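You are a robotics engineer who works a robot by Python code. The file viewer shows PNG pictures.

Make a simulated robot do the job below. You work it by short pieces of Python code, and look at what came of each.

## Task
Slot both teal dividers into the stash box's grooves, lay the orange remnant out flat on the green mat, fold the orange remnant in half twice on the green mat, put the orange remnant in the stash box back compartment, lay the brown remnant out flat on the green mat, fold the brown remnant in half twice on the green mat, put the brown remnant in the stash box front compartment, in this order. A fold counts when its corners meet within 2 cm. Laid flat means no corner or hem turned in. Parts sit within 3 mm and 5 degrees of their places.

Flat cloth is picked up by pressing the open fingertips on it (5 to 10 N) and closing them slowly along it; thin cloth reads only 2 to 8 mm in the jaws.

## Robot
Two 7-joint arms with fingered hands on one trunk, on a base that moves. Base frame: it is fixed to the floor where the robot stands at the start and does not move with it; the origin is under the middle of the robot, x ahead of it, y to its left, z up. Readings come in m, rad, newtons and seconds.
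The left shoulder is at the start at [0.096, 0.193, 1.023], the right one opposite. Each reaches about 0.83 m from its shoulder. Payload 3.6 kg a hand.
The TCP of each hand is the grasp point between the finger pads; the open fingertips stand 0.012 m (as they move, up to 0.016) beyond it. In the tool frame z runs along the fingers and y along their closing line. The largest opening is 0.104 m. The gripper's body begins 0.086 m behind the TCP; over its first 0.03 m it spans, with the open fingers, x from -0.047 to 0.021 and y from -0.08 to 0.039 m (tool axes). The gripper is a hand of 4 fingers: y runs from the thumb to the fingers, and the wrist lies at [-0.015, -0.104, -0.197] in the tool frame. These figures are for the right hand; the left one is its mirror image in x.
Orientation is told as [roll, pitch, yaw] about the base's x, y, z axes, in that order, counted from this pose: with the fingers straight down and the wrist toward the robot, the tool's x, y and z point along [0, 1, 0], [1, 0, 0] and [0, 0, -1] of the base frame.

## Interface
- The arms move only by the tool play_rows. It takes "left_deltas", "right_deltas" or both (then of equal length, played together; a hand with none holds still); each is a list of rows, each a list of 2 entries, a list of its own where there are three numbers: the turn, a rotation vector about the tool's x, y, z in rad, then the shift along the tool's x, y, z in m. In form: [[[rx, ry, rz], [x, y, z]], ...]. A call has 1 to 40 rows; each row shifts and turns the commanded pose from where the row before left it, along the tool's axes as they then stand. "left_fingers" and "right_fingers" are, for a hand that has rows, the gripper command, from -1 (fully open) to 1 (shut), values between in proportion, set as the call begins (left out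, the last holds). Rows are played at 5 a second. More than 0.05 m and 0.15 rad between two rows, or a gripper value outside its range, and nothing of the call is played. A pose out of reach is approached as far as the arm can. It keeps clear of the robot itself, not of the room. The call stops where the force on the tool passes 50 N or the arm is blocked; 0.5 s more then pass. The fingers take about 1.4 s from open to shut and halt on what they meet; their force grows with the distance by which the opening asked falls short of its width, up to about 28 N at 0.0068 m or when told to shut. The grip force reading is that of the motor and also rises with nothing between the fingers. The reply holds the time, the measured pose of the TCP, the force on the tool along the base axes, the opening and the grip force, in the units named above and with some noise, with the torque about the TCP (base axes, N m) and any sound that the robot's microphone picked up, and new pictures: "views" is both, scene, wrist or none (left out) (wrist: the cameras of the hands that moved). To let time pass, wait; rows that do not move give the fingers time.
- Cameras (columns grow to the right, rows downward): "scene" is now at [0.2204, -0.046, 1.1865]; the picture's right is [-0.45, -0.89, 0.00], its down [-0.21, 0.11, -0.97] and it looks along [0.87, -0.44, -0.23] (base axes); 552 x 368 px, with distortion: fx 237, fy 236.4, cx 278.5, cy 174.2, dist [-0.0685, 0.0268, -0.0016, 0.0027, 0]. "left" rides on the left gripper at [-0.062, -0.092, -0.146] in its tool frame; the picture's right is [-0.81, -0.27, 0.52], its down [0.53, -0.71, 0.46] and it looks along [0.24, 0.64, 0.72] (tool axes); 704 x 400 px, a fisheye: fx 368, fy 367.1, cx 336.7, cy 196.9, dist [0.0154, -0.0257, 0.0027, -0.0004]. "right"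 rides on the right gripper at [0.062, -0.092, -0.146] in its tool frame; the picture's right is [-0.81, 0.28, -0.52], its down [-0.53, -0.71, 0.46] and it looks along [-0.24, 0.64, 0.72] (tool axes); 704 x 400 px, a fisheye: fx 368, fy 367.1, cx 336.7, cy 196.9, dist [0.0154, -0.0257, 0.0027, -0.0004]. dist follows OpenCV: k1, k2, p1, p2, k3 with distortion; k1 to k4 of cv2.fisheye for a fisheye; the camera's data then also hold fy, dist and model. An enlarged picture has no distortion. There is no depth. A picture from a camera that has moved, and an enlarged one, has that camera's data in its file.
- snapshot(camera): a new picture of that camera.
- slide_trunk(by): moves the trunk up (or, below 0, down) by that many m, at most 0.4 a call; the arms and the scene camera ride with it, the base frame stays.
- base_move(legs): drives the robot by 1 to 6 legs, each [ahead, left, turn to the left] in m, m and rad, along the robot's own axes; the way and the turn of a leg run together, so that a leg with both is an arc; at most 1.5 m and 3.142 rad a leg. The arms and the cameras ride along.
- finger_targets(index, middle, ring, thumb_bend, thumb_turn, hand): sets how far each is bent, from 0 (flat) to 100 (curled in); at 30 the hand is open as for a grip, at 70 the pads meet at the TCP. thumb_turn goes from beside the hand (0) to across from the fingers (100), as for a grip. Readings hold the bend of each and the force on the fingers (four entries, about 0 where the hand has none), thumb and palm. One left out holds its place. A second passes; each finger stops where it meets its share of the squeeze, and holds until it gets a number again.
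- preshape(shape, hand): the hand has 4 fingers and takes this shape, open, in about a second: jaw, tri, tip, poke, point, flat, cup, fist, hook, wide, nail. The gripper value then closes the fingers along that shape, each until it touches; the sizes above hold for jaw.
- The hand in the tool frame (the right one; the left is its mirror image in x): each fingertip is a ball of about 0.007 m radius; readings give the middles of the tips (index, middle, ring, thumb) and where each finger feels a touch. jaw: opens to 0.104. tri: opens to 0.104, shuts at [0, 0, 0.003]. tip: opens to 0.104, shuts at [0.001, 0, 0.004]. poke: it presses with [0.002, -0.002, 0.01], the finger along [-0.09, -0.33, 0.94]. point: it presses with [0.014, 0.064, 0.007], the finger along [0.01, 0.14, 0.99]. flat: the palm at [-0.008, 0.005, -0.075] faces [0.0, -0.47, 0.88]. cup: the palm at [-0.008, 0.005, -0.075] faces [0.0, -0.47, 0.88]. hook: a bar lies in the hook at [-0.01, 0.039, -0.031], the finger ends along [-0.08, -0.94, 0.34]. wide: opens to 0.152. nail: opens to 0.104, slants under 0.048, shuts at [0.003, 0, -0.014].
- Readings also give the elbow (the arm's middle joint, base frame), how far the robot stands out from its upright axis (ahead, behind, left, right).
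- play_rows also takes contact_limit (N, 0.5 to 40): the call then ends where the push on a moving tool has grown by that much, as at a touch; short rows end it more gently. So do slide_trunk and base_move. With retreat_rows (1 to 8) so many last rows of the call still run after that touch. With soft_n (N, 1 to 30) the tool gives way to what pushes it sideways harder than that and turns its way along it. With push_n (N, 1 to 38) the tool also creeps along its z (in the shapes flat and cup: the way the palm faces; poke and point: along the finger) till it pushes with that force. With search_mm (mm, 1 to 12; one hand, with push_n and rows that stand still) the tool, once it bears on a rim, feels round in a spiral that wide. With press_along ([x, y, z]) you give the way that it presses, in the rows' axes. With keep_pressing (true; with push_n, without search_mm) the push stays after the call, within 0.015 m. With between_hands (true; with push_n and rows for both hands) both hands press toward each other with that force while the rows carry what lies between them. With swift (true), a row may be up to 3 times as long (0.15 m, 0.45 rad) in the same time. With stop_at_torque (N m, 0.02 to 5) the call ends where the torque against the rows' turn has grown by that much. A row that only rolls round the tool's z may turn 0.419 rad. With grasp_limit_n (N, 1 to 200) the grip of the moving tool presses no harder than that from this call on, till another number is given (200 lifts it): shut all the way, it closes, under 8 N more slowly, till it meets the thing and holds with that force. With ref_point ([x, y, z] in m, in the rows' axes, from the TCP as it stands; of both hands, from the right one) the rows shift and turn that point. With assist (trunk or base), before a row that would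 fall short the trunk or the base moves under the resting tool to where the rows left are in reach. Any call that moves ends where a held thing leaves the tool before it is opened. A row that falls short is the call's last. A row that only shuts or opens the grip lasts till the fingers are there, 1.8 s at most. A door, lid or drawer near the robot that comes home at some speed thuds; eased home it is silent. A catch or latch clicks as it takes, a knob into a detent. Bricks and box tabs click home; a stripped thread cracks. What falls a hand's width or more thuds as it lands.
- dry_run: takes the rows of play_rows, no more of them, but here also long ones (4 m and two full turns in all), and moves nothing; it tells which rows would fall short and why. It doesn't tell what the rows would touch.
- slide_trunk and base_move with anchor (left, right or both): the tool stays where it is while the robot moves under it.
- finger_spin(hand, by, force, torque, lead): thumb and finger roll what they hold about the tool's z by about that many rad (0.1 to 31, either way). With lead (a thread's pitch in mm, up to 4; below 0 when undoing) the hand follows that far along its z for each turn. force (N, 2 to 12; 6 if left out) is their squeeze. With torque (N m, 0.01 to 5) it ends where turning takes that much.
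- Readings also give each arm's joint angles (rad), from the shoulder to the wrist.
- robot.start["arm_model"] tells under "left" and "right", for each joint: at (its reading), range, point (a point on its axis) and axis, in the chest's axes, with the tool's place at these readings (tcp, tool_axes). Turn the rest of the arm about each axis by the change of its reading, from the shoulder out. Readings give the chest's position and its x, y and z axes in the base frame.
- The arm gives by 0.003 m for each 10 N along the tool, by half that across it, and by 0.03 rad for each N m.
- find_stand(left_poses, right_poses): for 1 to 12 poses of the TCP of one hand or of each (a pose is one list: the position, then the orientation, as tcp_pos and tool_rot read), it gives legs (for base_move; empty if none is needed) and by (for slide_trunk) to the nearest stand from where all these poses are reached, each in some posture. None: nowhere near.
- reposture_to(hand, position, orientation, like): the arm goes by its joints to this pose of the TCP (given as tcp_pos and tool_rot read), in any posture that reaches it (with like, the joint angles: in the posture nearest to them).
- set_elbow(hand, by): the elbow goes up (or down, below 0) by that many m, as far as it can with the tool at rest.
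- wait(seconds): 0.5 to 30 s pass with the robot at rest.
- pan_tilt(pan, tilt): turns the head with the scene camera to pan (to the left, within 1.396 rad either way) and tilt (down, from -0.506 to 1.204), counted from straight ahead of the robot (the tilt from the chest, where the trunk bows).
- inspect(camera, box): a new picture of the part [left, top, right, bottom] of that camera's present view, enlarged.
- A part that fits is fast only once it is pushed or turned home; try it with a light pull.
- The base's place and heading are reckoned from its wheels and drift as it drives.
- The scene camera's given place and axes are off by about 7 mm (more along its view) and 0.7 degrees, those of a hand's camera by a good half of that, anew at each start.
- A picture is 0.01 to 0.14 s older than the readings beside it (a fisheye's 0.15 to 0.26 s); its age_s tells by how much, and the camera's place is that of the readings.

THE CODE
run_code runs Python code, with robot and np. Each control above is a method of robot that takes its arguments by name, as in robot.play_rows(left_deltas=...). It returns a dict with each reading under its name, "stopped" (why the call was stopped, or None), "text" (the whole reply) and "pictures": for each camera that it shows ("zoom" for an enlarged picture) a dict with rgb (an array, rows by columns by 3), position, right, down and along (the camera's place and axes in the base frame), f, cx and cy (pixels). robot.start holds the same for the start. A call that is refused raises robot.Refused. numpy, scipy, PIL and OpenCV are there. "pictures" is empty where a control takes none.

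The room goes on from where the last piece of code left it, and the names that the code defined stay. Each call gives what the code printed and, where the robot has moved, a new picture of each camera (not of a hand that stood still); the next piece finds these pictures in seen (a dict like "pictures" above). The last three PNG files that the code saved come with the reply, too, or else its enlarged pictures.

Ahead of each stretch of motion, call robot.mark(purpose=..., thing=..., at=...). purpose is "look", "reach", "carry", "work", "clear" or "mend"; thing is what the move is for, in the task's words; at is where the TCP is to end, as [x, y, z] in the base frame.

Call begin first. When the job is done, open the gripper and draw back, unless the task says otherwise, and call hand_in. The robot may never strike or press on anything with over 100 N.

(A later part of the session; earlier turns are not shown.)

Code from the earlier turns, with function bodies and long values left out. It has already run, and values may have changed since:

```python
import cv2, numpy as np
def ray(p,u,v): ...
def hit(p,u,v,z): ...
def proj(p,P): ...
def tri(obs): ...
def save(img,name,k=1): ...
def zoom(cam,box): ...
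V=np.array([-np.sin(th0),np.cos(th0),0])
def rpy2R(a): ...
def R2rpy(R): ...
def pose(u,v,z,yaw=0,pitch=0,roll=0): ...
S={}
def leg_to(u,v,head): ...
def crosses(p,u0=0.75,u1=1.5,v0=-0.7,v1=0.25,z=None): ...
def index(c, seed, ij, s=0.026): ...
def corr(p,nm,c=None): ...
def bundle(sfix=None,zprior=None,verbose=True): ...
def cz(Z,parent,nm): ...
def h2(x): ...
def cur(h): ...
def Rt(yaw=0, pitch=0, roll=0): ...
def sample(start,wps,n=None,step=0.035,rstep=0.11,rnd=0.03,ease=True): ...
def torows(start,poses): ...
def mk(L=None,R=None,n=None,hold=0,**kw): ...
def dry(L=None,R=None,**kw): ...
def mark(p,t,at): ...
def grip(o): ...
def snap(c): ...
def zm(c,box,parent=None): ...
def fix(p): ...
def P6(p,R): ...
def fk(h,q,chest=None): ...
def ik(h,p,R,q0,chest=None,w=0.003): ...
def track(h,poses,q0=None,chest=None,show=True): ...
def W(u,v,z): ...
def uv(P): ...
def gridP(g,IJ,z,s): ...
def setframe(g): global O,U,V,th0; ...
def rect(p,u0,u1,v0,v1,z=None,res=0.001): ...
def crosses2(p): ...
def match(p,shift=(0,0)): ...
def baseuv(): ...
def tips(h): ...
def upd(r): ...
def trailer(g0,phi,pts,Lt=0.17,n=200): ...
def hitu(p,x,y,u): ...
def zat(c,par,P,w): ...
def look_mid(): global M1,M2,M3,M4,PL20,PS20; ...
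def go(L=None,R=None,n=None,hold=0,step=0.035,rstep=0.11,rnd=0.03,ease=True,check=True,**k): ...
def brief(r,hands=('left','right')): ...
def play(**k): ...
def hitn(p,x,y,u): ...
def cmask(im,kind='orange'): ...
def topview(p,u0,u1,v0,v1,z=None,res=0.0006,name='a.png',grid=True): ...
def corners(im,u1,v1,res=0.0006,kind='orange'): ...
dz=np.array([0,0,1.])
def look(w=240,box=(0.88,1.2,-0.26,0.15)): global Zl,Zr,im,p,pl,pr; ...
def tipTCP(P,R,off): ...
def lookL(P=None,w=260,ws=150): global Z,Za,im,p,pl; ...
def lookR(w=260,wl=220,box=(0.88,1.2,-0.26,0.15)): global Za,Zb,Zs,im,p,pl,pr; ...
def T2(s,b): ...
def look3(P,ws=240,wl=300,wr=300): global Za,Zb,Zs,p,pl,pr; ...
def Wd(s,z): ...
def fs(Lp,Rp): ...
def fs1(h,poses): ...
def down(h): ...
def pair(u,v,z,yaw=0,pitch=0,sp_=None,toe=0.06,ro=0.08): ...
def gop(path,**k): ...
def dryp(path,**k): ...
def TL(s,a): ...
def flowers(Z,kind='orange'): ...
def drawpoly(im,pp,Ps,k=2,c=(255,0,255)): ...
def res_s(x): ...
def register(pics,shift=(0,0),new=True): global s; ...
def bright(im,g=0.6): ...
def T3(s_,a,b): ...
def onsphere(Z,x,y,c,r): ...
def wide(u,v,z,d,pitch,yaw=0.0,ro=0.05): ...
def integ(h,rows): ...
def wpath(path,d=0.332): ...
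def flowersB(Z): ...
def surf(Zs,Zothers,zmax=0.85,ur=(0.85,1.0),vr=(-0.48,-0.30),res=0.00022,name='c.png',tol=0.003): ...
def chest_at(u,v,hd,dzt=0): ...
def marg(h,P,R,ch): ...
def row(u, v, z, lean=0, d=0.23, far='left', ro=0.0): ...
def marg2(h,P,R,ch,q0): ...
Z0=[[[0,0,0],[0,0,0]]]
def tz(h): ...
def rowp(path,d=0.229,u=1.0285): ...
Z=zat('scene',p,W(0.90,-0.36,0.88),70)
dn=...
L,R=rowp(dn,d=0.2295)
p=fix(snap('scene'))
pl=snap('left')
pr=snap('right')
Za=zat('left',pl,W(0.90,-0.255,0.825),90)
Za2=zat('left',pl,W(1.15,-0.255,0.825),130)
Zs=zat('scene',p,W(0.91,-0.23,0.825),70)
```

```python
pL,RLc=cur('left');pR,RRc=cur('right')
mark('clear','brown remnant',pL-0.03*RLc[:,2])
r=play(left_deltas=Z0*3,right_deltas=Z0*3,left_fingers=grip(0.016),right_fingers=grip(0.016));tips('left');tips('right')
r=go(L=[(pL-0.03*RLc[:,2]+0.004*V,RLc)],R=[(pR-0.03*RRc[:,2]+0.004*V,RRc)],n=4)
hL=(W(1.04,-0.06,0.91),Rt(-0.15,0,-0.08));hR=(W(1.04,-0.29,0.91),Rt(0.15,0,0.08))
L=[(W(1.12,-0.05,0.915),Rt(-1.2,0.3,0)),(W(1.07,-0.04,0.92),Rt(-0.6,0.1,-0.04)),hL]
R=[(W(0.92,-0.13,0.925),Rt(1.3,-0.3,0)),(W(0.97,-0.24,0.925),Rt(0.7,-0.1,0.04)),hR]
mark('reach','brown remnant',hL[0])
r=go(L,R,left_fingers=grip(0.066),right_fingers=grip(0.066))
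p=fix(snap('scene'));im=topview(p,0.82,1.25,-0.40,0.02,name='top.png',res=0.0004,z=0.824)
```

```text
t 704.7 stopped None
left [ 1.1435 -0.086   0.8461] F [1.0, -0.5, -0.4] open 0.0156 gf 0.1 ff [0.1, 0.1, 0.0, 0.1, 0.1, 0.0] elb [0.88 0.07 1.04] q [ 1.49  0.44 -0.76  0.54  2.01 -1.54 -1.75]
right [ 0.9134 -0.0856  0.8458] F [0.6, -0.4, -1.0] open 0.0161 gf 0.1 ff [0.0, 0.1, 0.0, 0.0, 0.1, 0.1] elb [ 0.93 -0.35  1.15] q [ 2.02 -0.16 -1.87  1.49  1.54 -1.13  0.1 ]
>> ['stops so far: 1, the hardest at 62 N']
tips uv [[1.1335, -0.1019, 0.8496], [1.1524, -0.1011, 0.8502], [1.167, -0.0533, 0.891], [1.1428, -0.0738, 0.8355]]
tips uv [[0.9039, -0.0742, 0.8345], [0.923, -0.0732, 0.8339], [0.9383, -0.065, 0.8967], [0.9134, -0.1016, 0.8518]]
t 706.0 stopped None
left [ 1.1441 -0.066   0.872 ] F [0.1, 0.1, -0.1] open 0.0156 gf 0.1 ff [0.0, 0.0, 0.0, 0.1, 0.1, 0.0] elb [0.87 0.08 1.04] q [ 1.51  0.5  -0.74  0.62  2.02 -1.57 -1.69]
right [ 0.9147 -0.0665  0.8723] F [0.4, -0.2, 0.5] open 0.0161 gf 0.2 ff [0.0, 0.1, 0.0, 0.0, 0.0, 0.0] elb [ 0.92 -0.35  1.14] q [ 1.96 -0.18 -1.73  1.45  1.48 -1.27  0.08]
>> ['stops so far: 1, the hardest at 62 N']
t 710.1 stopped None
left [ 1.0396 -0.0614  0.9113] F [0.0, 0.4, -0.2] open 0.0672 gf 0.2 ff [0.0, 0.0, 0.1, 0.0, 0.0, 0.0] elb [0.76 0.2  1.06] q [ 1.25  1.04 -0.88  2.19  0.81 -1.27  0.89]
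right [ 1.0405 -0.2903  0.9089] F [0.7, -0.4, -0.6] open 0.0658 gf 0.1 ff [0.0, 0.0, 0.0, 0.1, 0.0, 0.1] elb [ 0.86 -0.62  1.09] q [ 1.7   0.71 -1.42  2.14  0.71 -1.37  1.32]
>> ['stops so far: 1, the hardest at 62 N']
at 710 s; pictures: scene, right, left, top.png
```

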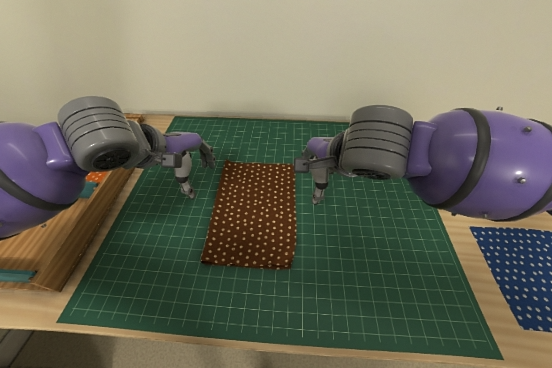

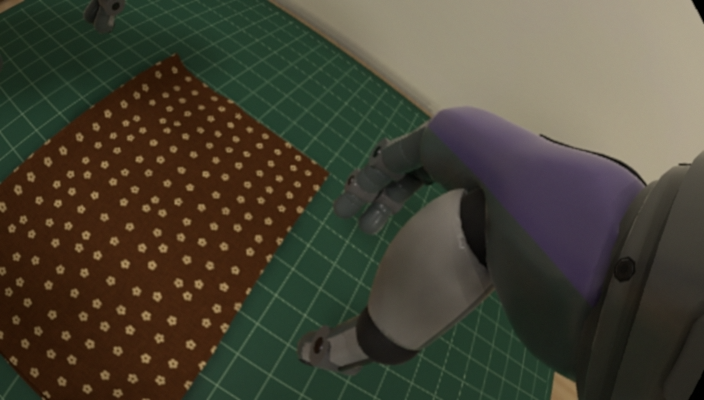

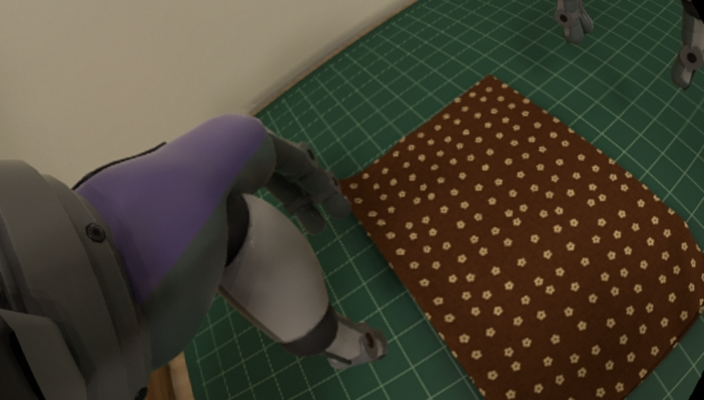

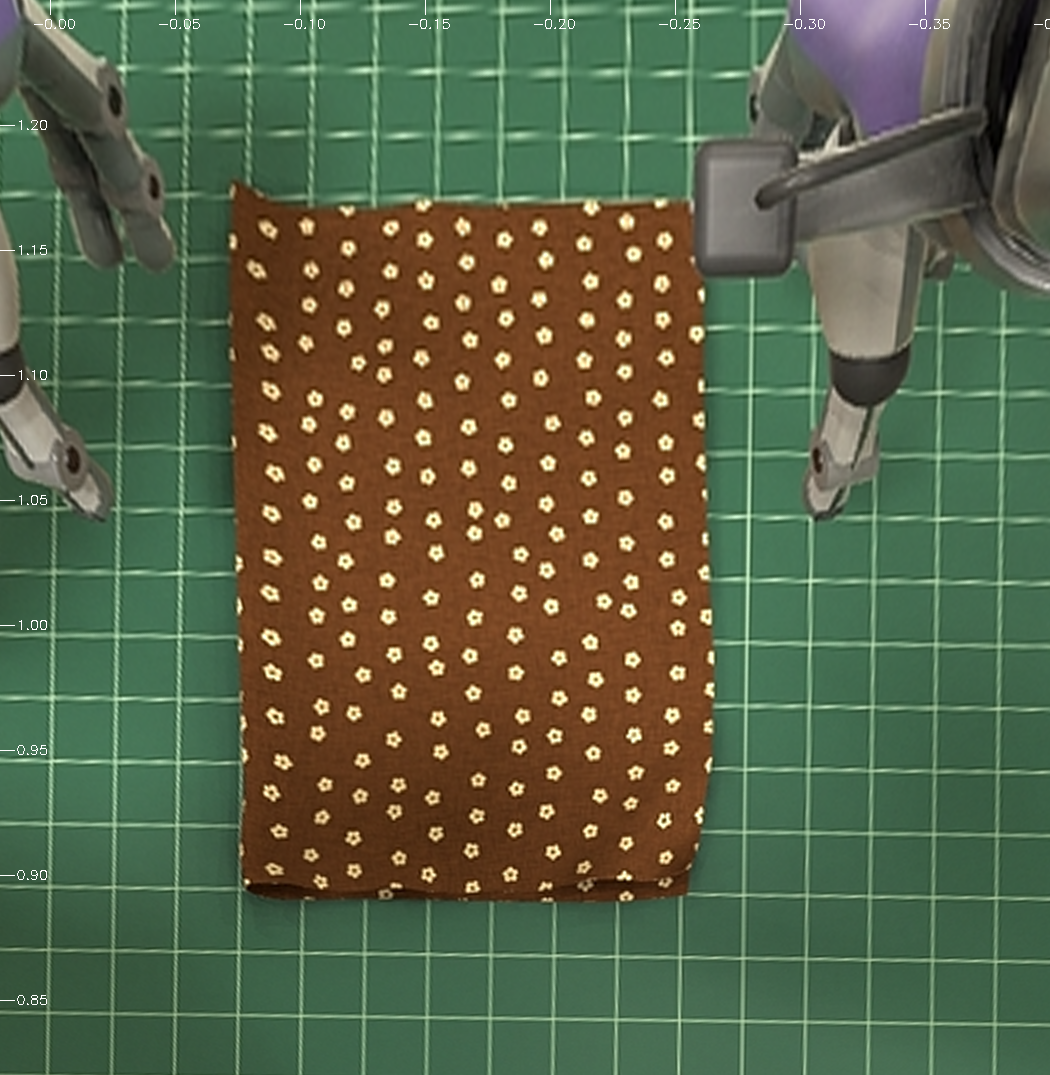

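```python
pl=snap('left');pr=snap('right')
Zb=zat('right',pr,W(1.16,-0.255,0.825),70);Za=zat('left',pl,W(1.16,-0.255,0.825),70)
save(np.hstack([bright(Za['rgb']),bright(Zb['rgb'])]),'a.png')
Zb2=zat('right',pr,W(1.03,-0.258,0.825),160);Za2=zat('left',pl,W(1.03,-0.08,0.825),200)
save(np.hstack([bright(Za2['rgb']),bright(Zb2['rgb'])]),'b.png')
Zs=zat('scene',p,W(0.92,-0.17,0.825),130);save(Zs['rgb'],'c.png',2)
```

```text
at 710 s; pictures: a.png, b.png, c.png
```

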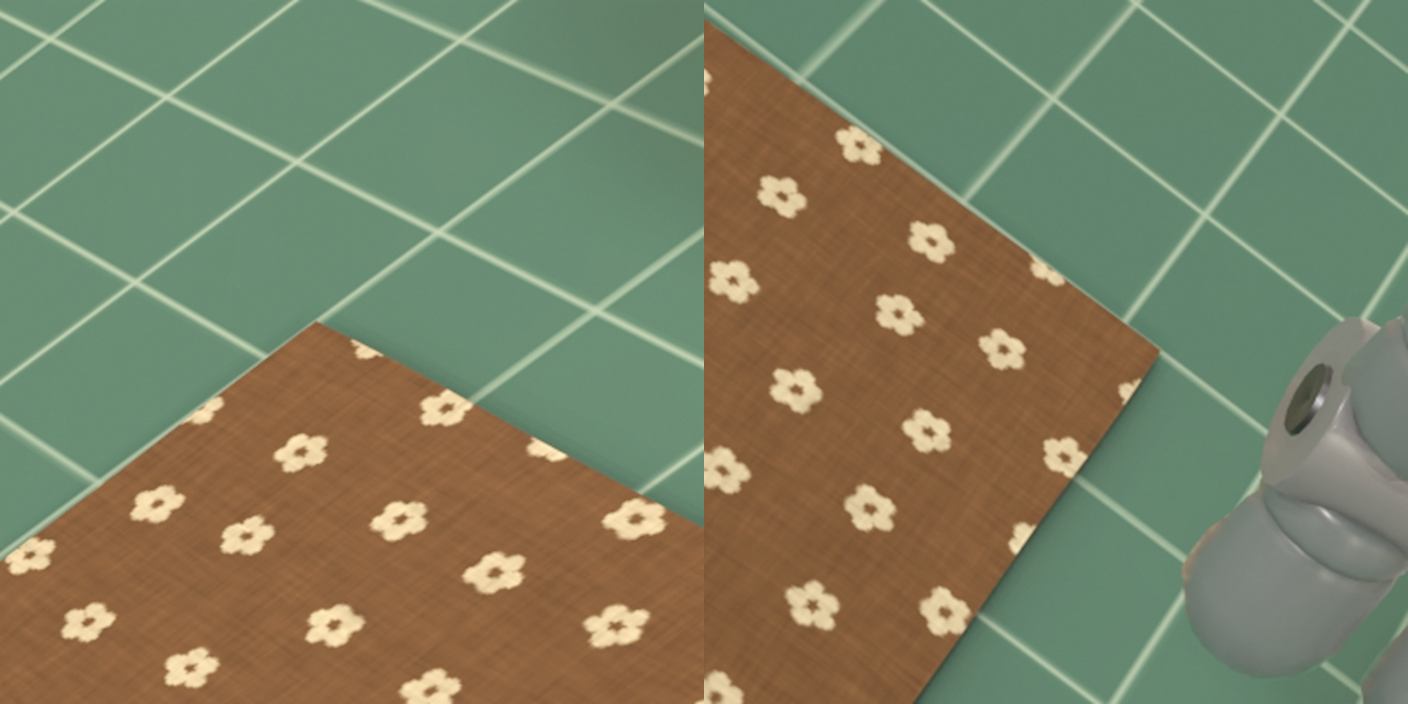

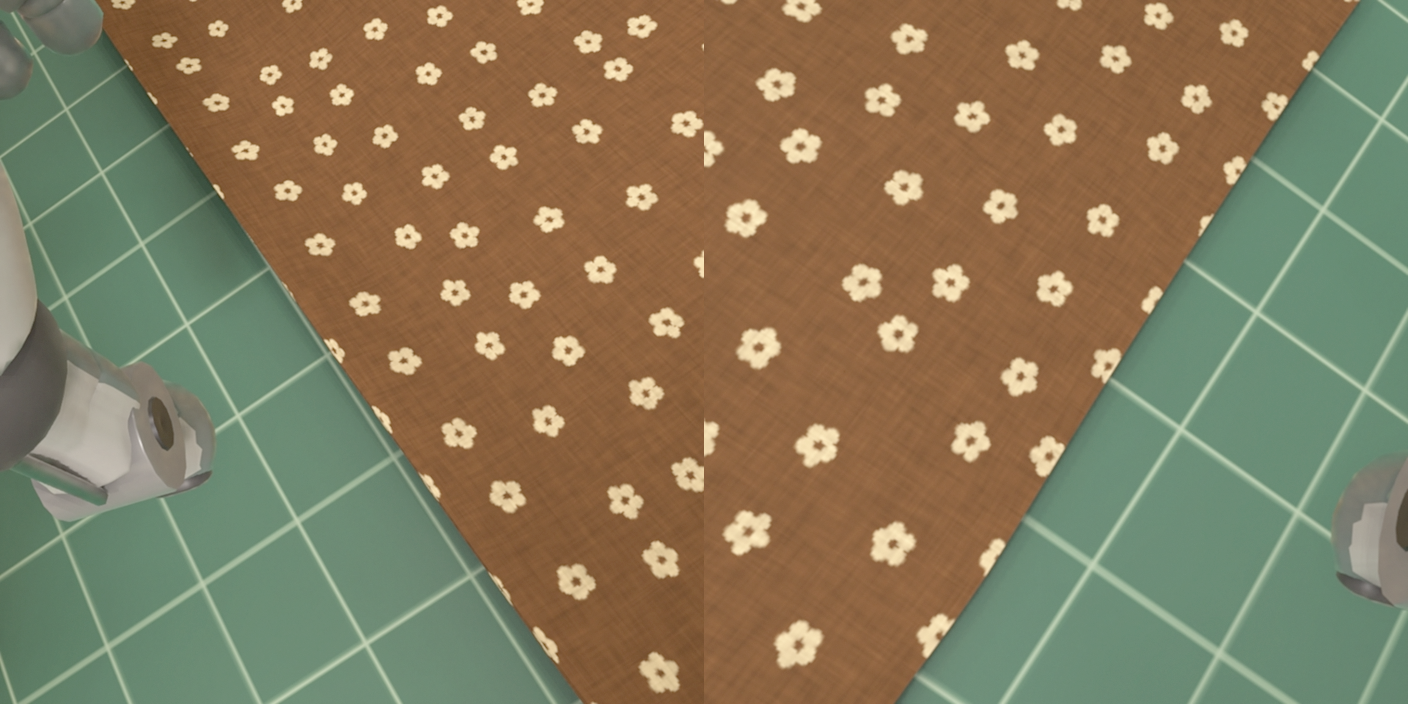

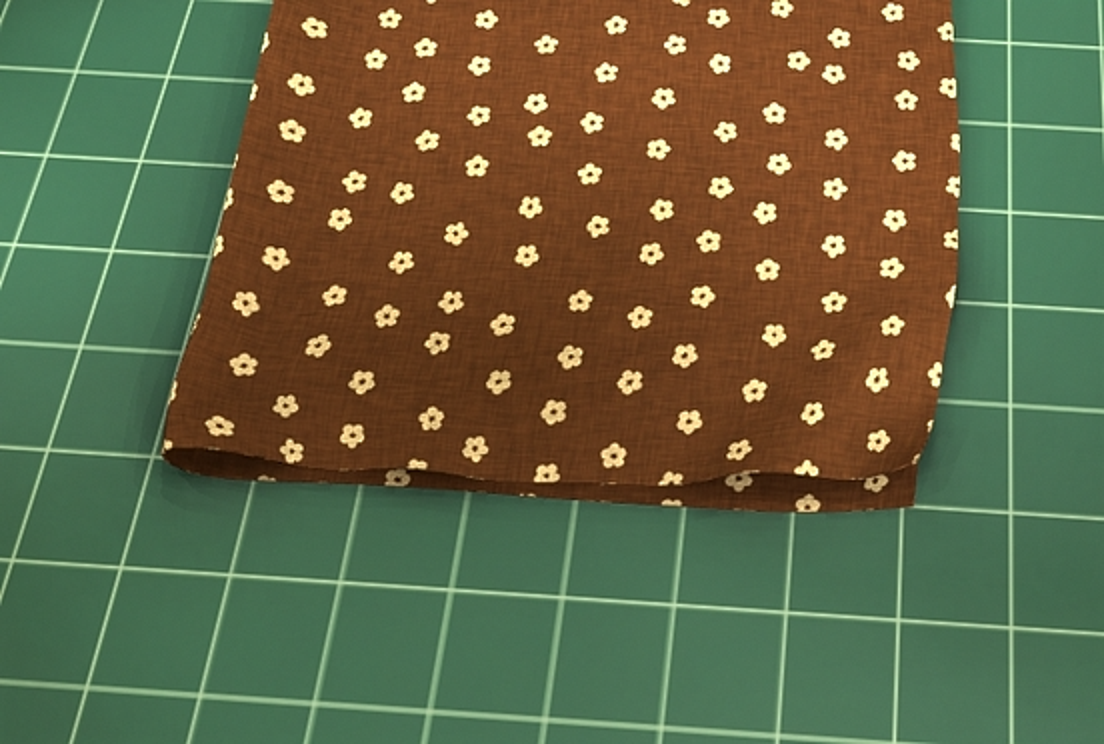

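```python
imF1=im.copy();pF1=p
vc=-0.166;uc=1.0228
path2=[(uc,vc,0.835,0,0),(uc-0.005,vc,0.91,0,0),(0.965,vc,0.985,0,-0.05),(0.975,vc,0.958,0,-0.1),(1.03,vc,0.932,0,-0.22),(1.085,vc,0.885,0,-0.38),(1.125,vc,0.856,0,-0.48),(1.175,vc,0.848,0,-0.5)]
P=[pair(*x) for x in path2];print(robot.dry_run(**mk([a for a,b in P],[b for a,b in P],step=0.04))['text'][:500])
mark('reach','brown remnant',pair(uc,vc,0.845)[0][0])
r=gop([(uc,vc,0.868,0,0),(uc,vc,0.8445,0,0)],rnd=0.012,hold=1);tips('left');tips('right')
def tipcheck(w=72):
    global p
    p=fix(snap('scene'));oo=[]
    for h in('left','right'):
        P,R_=cur(h);Z=zat('scene',p,P,w);o=cv2.resize(Z['rgb'],None,fx=2,fy=2,interpolation=cv2.INTER_CUBIC)
        for i in(0,1,3):
            X=P+R_@np.array(S[h+'_fingertips'][i]);x,y=proj(Z,X);x2,_=proj(Z,X+0.007*np.array(Z['right']))
            cv2.circle(o,(int(2*x+0.5),int(2*y+0.5)),int(2*abs(x2-x)),(255,0,255),1)
        save(o,h+'.png')
tipcheck(90)
```

```text
every row is in reach
left fingertips at the last pose, as now bent (base frame): [[0.958, -0.739, 0.824], [0.968, -0.725, 0.823], [0.97, -0.7, 0.896], [0.906, -0.691, 0.864]]
right fingertips at the last pose, as now bent (base frame): [[0.897, -0.836, 0.826], [0.888, -0.851, 0.825], [0.866, -0.862, 0.898], [0.831, -0.809, 0.865]]
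t 711.4 stopped None
left [ 1.0217 -0.0959  0.843 ] F [0.9, -0.2, 0.6] open 0.0672 gf 0.1 ff [0.0, 0.1, 0.1, 0.0, 0.0, 0.0] elb [0.76 0.18 1.02] q [ 1.14  0.92 -1.    2.19  0.52 -1.3   1.09]
right [ 1.0202 -0.235   0.8448] F [0.5, 0.1, 0.2] open 0.0658 gf 0.1 ff [0.1, 0.0, 0.1, 0.0, 0.1, 0.0] elb [ 0.88 -0.56  1.05] q [ 1.59  0.5  -1.53  2.04  0.48 -1.46  1.52]
>> ['stops so far: 1, the hardest at 62 N']
tips uv [[1.0609, -0.1079, 0.839], [1.0626, -0.0894, 0.8384], [1.0167, -0.0676, 0.8961], [0.98, -0.0931, 0.8396]]
tips uv [[1.0595, -0.2235, 0.8408], [1.0612, -0.2411, 0.8406], [1.0152, -0.2641, 0.8973], [0.9798, -0.2369, 0.8423]]
at 711 s; pictures: scene, right, left, left.png, right.png
```

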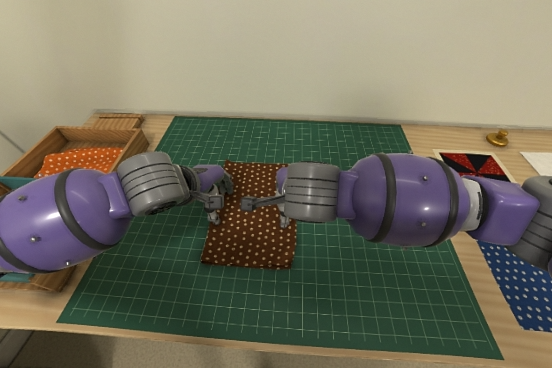

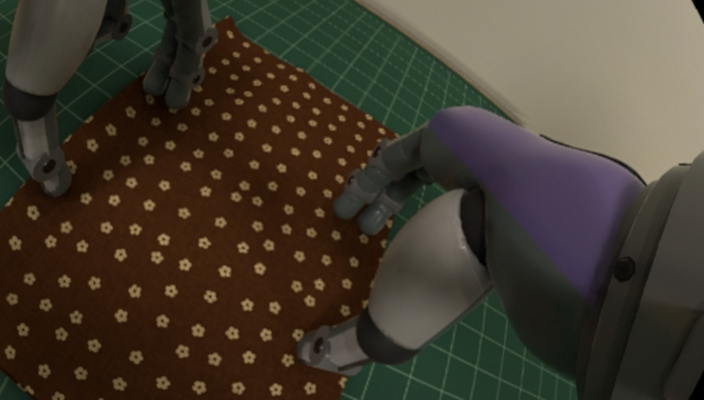

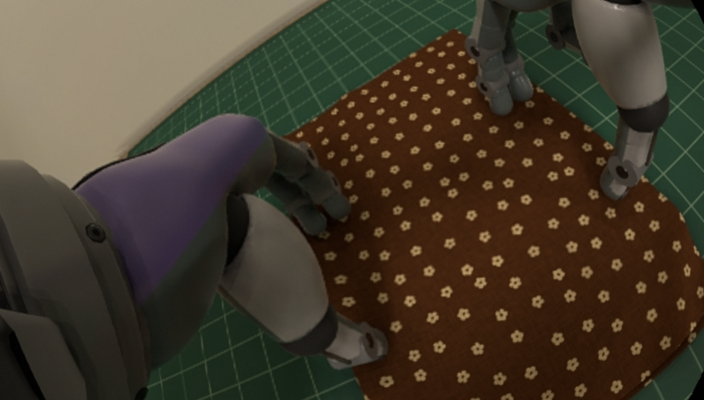

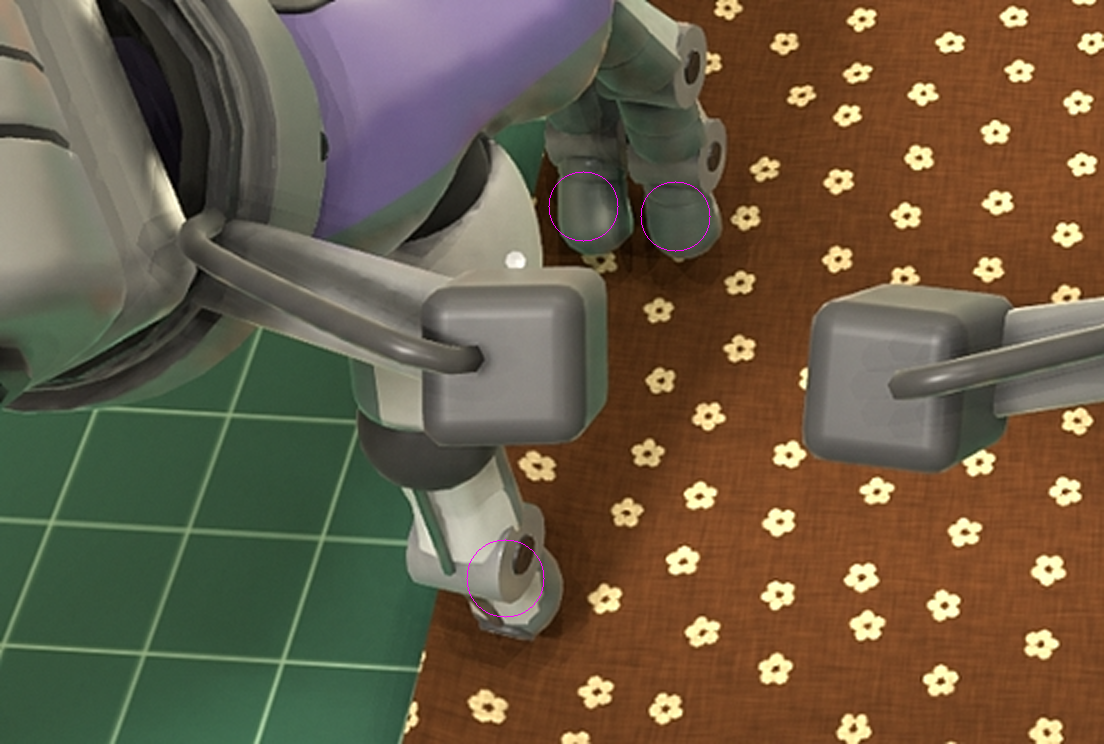

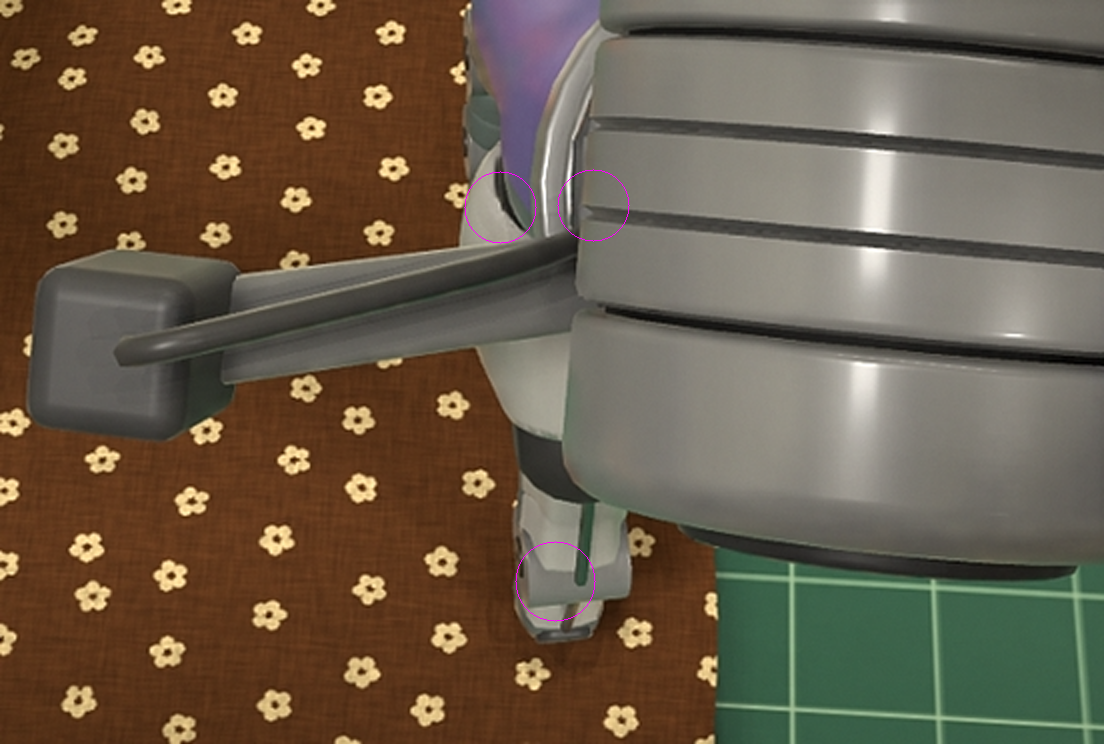

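```python
sp=0.134;vc=-0.167;uc=1.0255
mark('work','brown remnant',pair(uc,vc,0.835)[0][0])
r=gop([(uc,vc,0.841,0,0),(uc,vc,0.835,0,0)],n=4,rnd=0.002,contact_limit=3)
r=play(left_deltas=Z0*6,right_deltas=Z0*6,push_n=7);tips('left');tips('right')
r=play(left_deltas=Z0*14,right_deltas=Z0*14,push_n=7,left_fingers=1,right_fingers=1,grasp_limit_n=7);tips('left');tips('right')
pl=snap('left');Za=zat('left',pl,cur('right')[0],200);pr=snap('right');Zb=zat('right',pr,cur('left')[0],200);save(np.hstack([Za['rgb'],Zb['rgb']]),'a.png')
p=fix(snap('scene'));im=topview(p,0.82,1.25,-0.40,0.02,name='top.png',res=0.0004,z=0.824)
```

```text
t 712.6 stopped None
left [ 1.0266 -0.1018  0.8367] F [-0.2, 0.6, -0.5] open 0.0672 gf 0.1 ff [0.0, 0.0, 0.0, 0.0, 0.0, 0.0] elb [0.77 0.18 1.01] q [ 1.14  0.89 -1.    2.16  0.5  -1.29  1.08]
right [ 1.0277 -0.2335  0.835 ] F [-0.4, 0.5, 0.0] open 0.0658 gf 0.0 ff [0.0, 0.1, 0.0, 0.1, 0.0, 0.0] elb [ 0.88 -0.56  1.04] q [ 1.57  0.49 -1.53  2.    0.47 -1.44  1.51]
>> ['stops so far: 1, the hardest at 62 N']
t 714.3 stopped None
left [ 1.0267 -0.102   0.8322] F [-0.1, 1.3, 5.4] open 0.0637 gf 0.1 ff [0.0, 0.0, 0.0, 0.0, 0.1, 0.0] elb [0.77 0.18 1.01] q [ 1.13  0.89 -1.01  2.16  0.48 -1.28  1.09]
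right [ 1.0274 -0.2333  0.8344] F [-0.6, -0.5, 6.7] open 0.0664 gf 0.1 ff [0.1, 0.1, 0.0, 0.1, 0.0, 0.0] elb [ 0.88 -0.56  1.04] q [ 1.57  0.49 -1.54  2.    0.45 -1.43  1.52]
>> ['stops so far: 1, the hardest at 62 N']
tips uv [[1.066, -0.114, 0.8286], [1.0677, -0.0955, 0.8281], [1.0211, -0.0738, 0.8853], [0.9851, -0.0993, 0.8283]]
tips uv [[1.0666, -0.2217, 0.8309], [1.0684, -0.2393, 0.8306], [1.0219, -0.2626, 0.8868], [0.9869, -0.2354, 0.8315]]
t 717.7 stopped None
left [ 1.0271 -0.1031  0.8329] F [-1.7, -1.7, 6.9] open 0.0024 gf 7.4 ff [0.0, 0.0, 0.0, 0.0, 0.0, 0.0] elb [0.77 0.18 1.01] q [ 1.13  0.89 -1.    2.15  0.49 -1.28  1.08]
right [ 1.0284 -0.2321  0.8334] F [2.7, 0.7, 4.8] open 0.0047 gf 2.6 ff [0.0, 0.0, 0.1, 0.0, 0.0, 0.0] elb [ 0.88 -0.56  1.04] q [ 1.57  0.48 -1.53  2.    0.46 -1.43  1.51]
>> ['stops so far: 1, the hardest at 62 N']
tips uv [[1.0279, -0.1126, 0.8294], [1.0355, -0.0947, 0.8277], [1.0217, -0.0733, 0.8885], [1.0129, -0.1011, 0.8299]]
tips uv [[1.0276, -0.2244, 0.8308], [1.0331, -0.2391, 0.8288], [1.0231, -0.2614, 0.8857], [1.0077, -0.232, 0.831]]
at 719 s; pictures: scene, right, left, a.png, top.png
```

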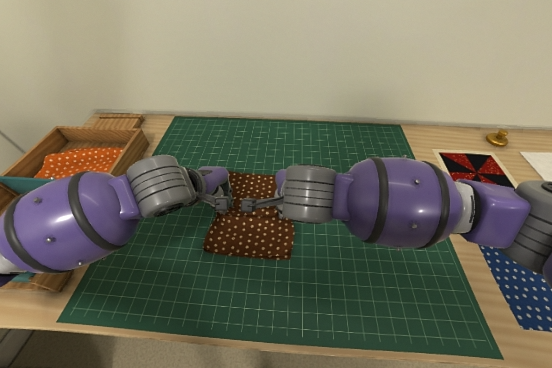

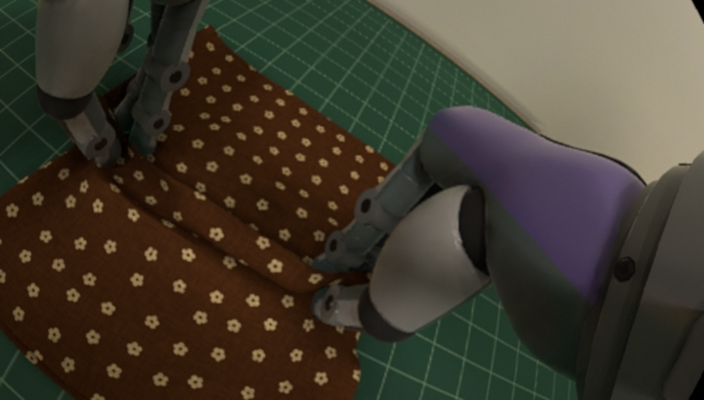

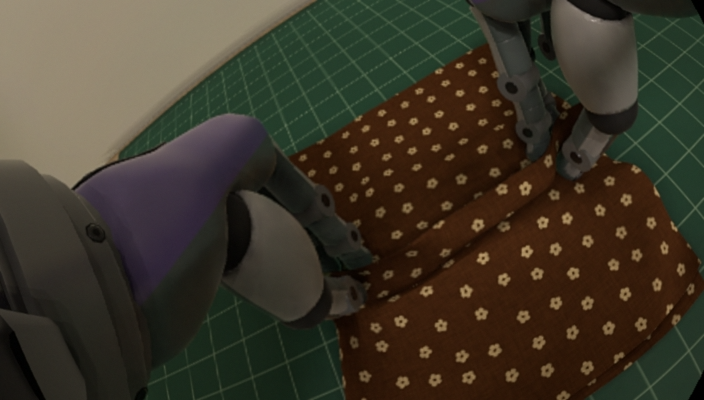

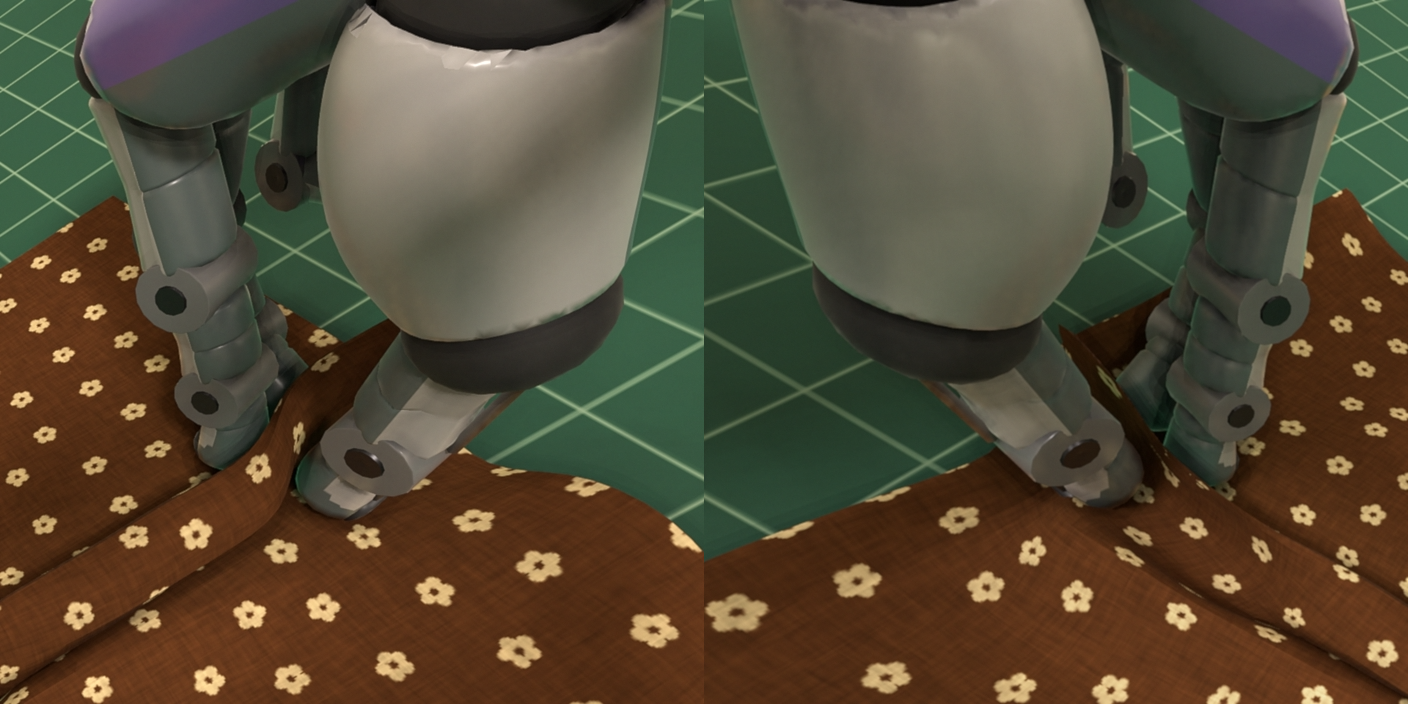

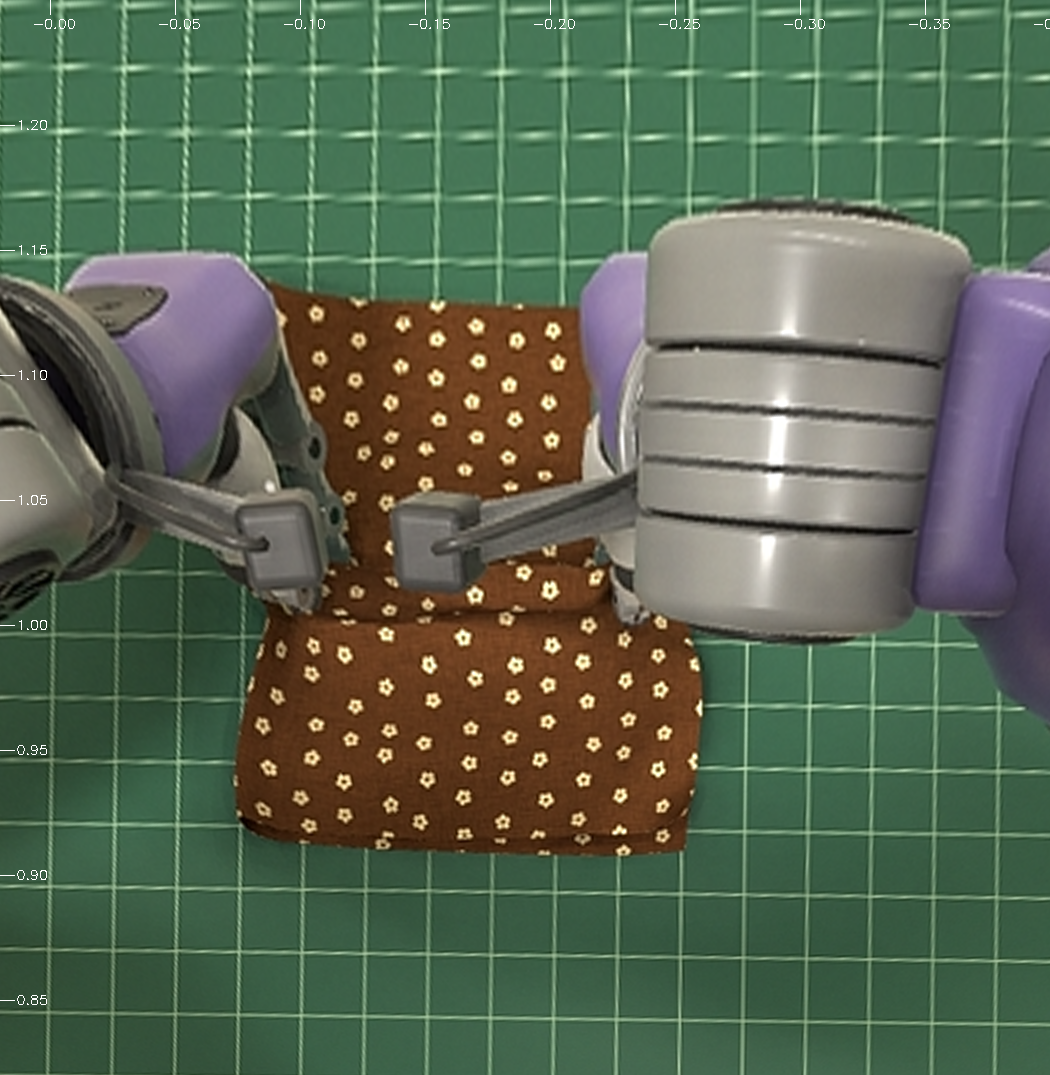

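```python
sp=0.131;vc=-0.1675
up2=[(1.022,vc,0.91,0,0),(0.99,vc,0.955,0,0),(0.952,vc,0.982,0,-0.05)]
dn2=[(0.962,vc,0.952,0,-0.1),(1.012,vc,0.928,0,-0.25),(1.06,vc,0.885,0,-0.45),(1.10,vc,0.855,0,-0.6),(1.145,vc,0.846,0,-0.65)]
P=[pair(*x) for x in up2+dn2];t=robot.dry_run(**mk([a for a,b in P],[b for a,b in P],step=0.04))['text'];print(t[:500])
assert 'every row' in t
r=play(left_deltas=Z0*2,right_deltas=Z0*2,grasp_limit_n=10)
pL,RLc=cur('left');pR,RRc=cur('right')
mark('work','brown remnant',pair(*up2[-1])[0][0])
r=go(L=[(pL+0.012*dz,RLc)],R=[(pR+0.012*dz,RRc)],n=4,contact_limit=15)
if not r['stopped']:
    r=gop(up2,step=0.02,hold=2,grasp_limit_n=14,rnd=0.02)
pl=snap('left');pr=snap('right');Pm=W(0.952,vc,0.91)
Za=zat('left',pl,Pm,260);Zb=zat('right',pr,Pm,260);save(np.hstack([bright(Za['rgb']),bright(Zb['rgb'])]),'a.png')
```

```text
every row is in reach
left fingertips at the last pose, as now bent (base frame): [[0.903, -0.706, 0.84], [0.918, -0.693, 0.836], [0.954, -0.694, 0.897], [0.899, -0.69, 0.85]]
right fingertips at the last pose, as now bent (base frame): [[0.839, -0.803, 0.842], [0.832, -0.819, 0.839], [0.85, -0.853, 0.894], [0.824, -0.803, 0.851]]
t 719.2 stopped None
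left [ 1.0266 -0.1031  0.833 ] F [-0.6, -0.1, 5.7] open 0.0014 gf 10.1 ff [0.0, 0.0, 0.1, 0.1, 0.0, 0.0] elb [0.77 0.17 1.01] q [ 1.13  0.88 -1.    2.15  0.49 -1.28  1.08]
right [ 1.0273 -0.2318  0.8328] F [0.7, 1.7, 5.8] open 0.0 gf 10.1 ff [0.0, 0.1, 0.0, 0.0, 0.1, 0.0] elb [ 0.88 -0.56  1.04] q [ 1.57  0.48 -1.53  2.    0.46 -1.43  1.51]
>> ['stops so far: 1, the hardest at 62 N']
t 720.6 stopped None
left [ 1.0261 -0.1017  0.8424] F [-1.0, -0.8, 0.8] open 0.0012 gf 9.9 ff [0.1, 0.0, 0.1, 0.0, 0.1, 0.0] elb [0.77 0.18 1.01] q [ 1.14  0.89 -0.99  2.17  0.51 -1.31  1.08]
right [ 1.0267 -0.2323  0.8425] F [0.6, 0.2, -0.1] open 0.0 gf 10.1 ff [0.0, 0.0, 0.0, 0.0, 0.0, 0.1] elb [ 0.88 -0.56  1.05] q [ 1.58  0.49 -1.52  2.01  0.48 -1.45  1.51]
>> ['stops so far: 1, the hardest at 62 N']
Traceback (most recent call last):
  File "code297", line 11, in <module>
    r=gop(up2,step=0.02,hold=2,grasp_limit_n=14,rnd=0.02)
  File "code172", line 6, in gop
    P=[pair(*x) for x in path];return go(L=[a for a,b in P],R=[b for a,b in P],**k)
                                      ~~^^^^^^^^^^^^^^^^^^^^^^^^^^^^^^^^^^^^^^^^^^^
  File "code70", line 6, in go
    if 'every row is in reach' not in t: raise RuntimeError(t)
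                                         ^^^^^^^^^^^^^^^^^^^^^
RuntimeError: left hand would fall short: row 11 (row 11: joint 4 at its end (1 is at the shoulder); short by 0.008 m and 0.0 rad; the last pose is in reach with the trunk moved by 0.05 m; with assist the robot looks for a place from which the rows are in reach)
left fingertips at the last pose, as now bent (base frame): [[0.74, -0.608, 0.978], [0.755, -0.594, 0.977], [0.762, -0.573, 1.045], [0.736, -0.59, 0.979]]
right fingertips at the last pose, as now bent (base frame): [[0.679, -0.7, 0.979], [0.672, -0.717, 0.978], [0.661, -0.735, 1.045], [0.662, -0.7, 0.979]]
at 721 s; pictures: scene, right, left
```

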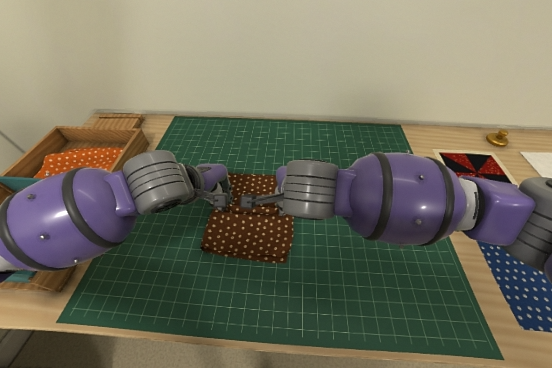

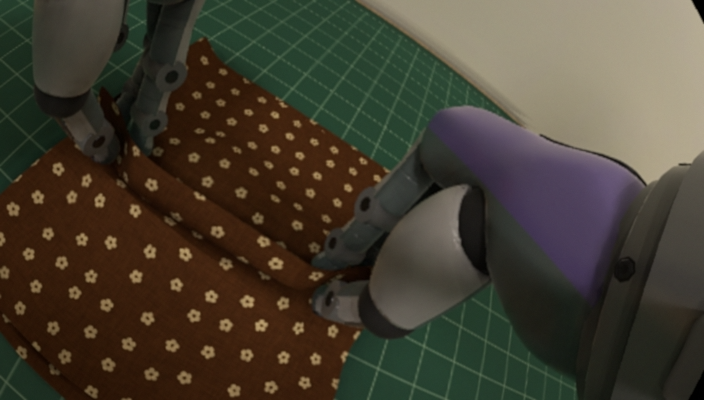

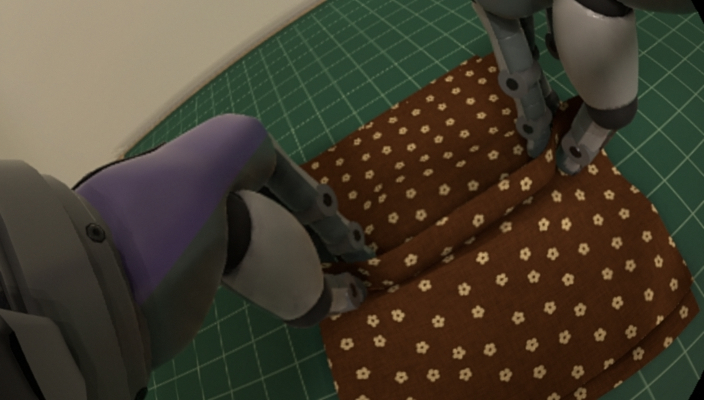

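```python
pl=snap('left');Za=zat('left',pl,cur('right')[0],200);pr=snap('right');Zb=zat('right',pr,cur('left')[0],200);save(np.hstack([bright(Za['rgb']),bright(Zb['rgb'])]),'a.png')
p=fix(snap('scene'));im=topview(p,0.86,1.18,-0.32,-0.02,name='top.png',res=0.0003,z=0.824);tips('left');tips('right')
```

```text
tips uv [[1.0269, -0.1142, 0.8396], [1.0321, -0.0933, 0.8389], [1.0241, -0.0718, 0.9062], [1.0143, -0.1004, 0.8392]]
tips uv [[1.0252, -0.2238, 0.8399], [1.0277, -0.2408, 0.8391], [1.0247, -0.2633, 0.9067], [1.0107, -0.2323, 0.8396]]
at 721 s; pictures: a.png, top.png
```

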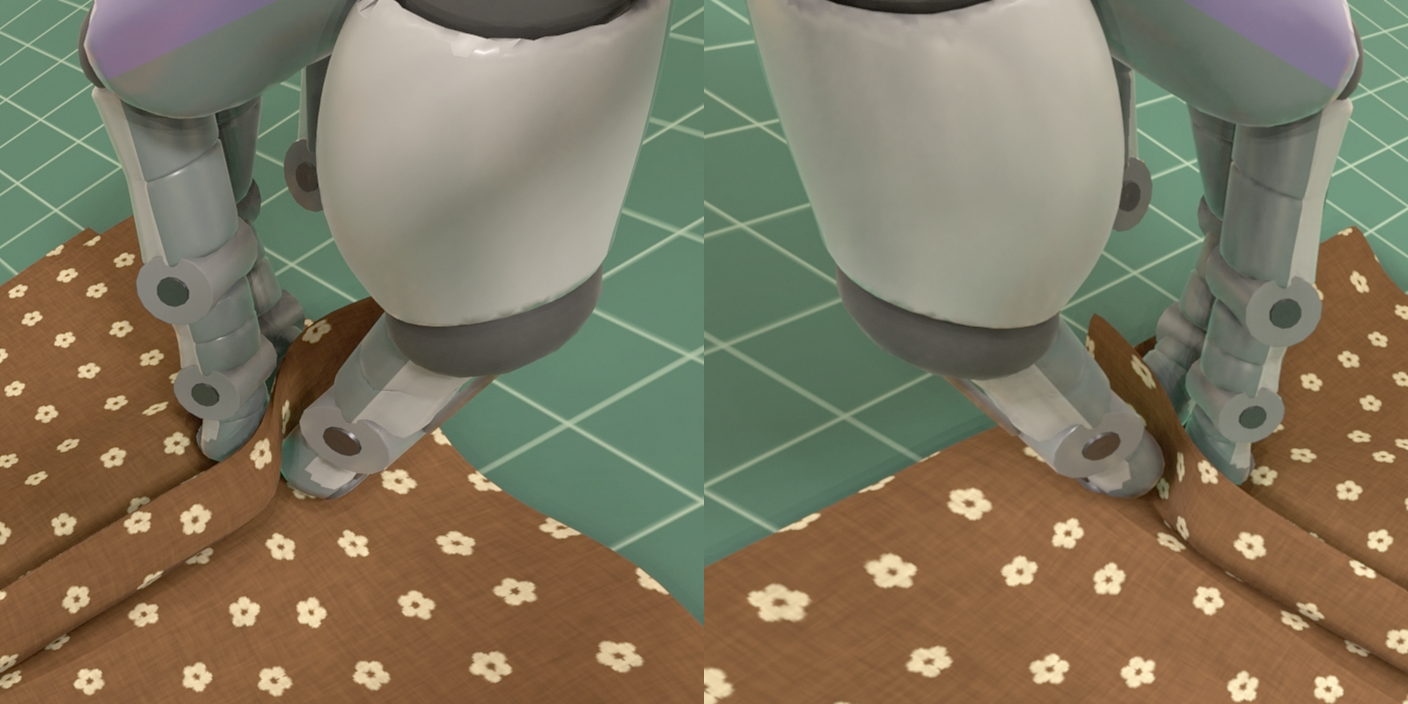

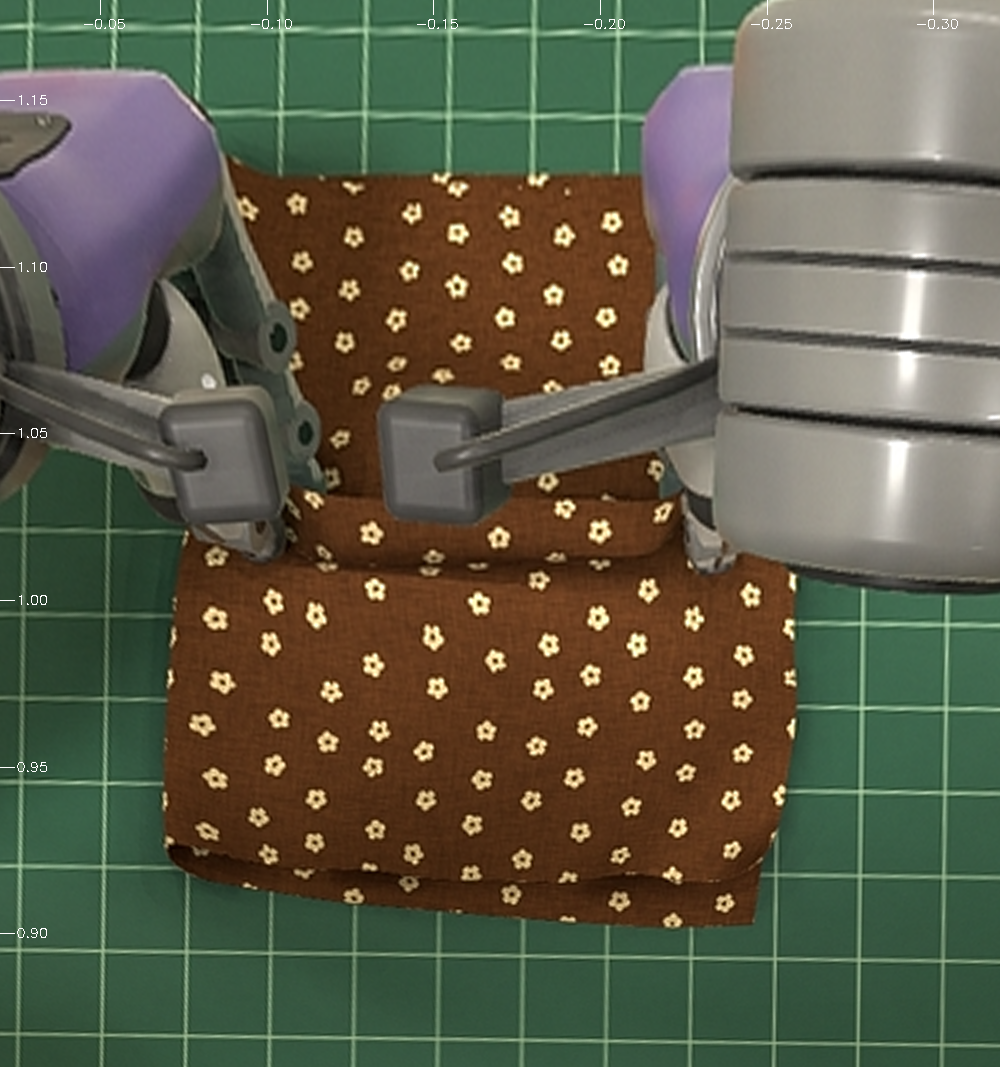

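```python
r=gop([(1.026,vc,0.868,0,0)],n=4,hold=1,grasp_limit_n=14)
pl=snap('left');Za=zat('left',pl,cur('right')[0]-0.03*dz,280);pr=snap('right');Zb=zat('right',pr,cur('left')[0]-0.03*dz,280);save(np.hstack([bright(Za['rgb']),bright(Zb['rgb'])]),'a.png')
p=fix(snap('scene'));im=topview(p,0.86,1.18,-0.32,-0.02,name='top.png',res=0.0003,z=0.824)
```

```text
t 721.8 stopped None
left [ 1.0255 -0.1021  0.8675] F [-0.3, -0.7, 0.6] open 0.0 gf 13.6 ff [0.1, 0.0, 0.1, 0.0, 0.1, 0.0] elb [0.77 0.18 1.02] q [ 1.18  0.9  -0.96  2.22  0.56 -1.36  1.08]
right [ 1.0265 -0.2331  0.8679] F [0.0, 0.9, -0.4] open 0.0 gf 14.4 ff [0.0, 0.1, 0.0, 0.0, 0.0, 0.0] elb [ 0.88 -0.56  1.05] q [ 1.61  0.49 -1.48  2.05  0.53 -1.51  1.5 ]
>> ['stops so far: 1, the hardest at 62 N']
at 724 s; pictures: scene, right, left, a.png, top.png
```

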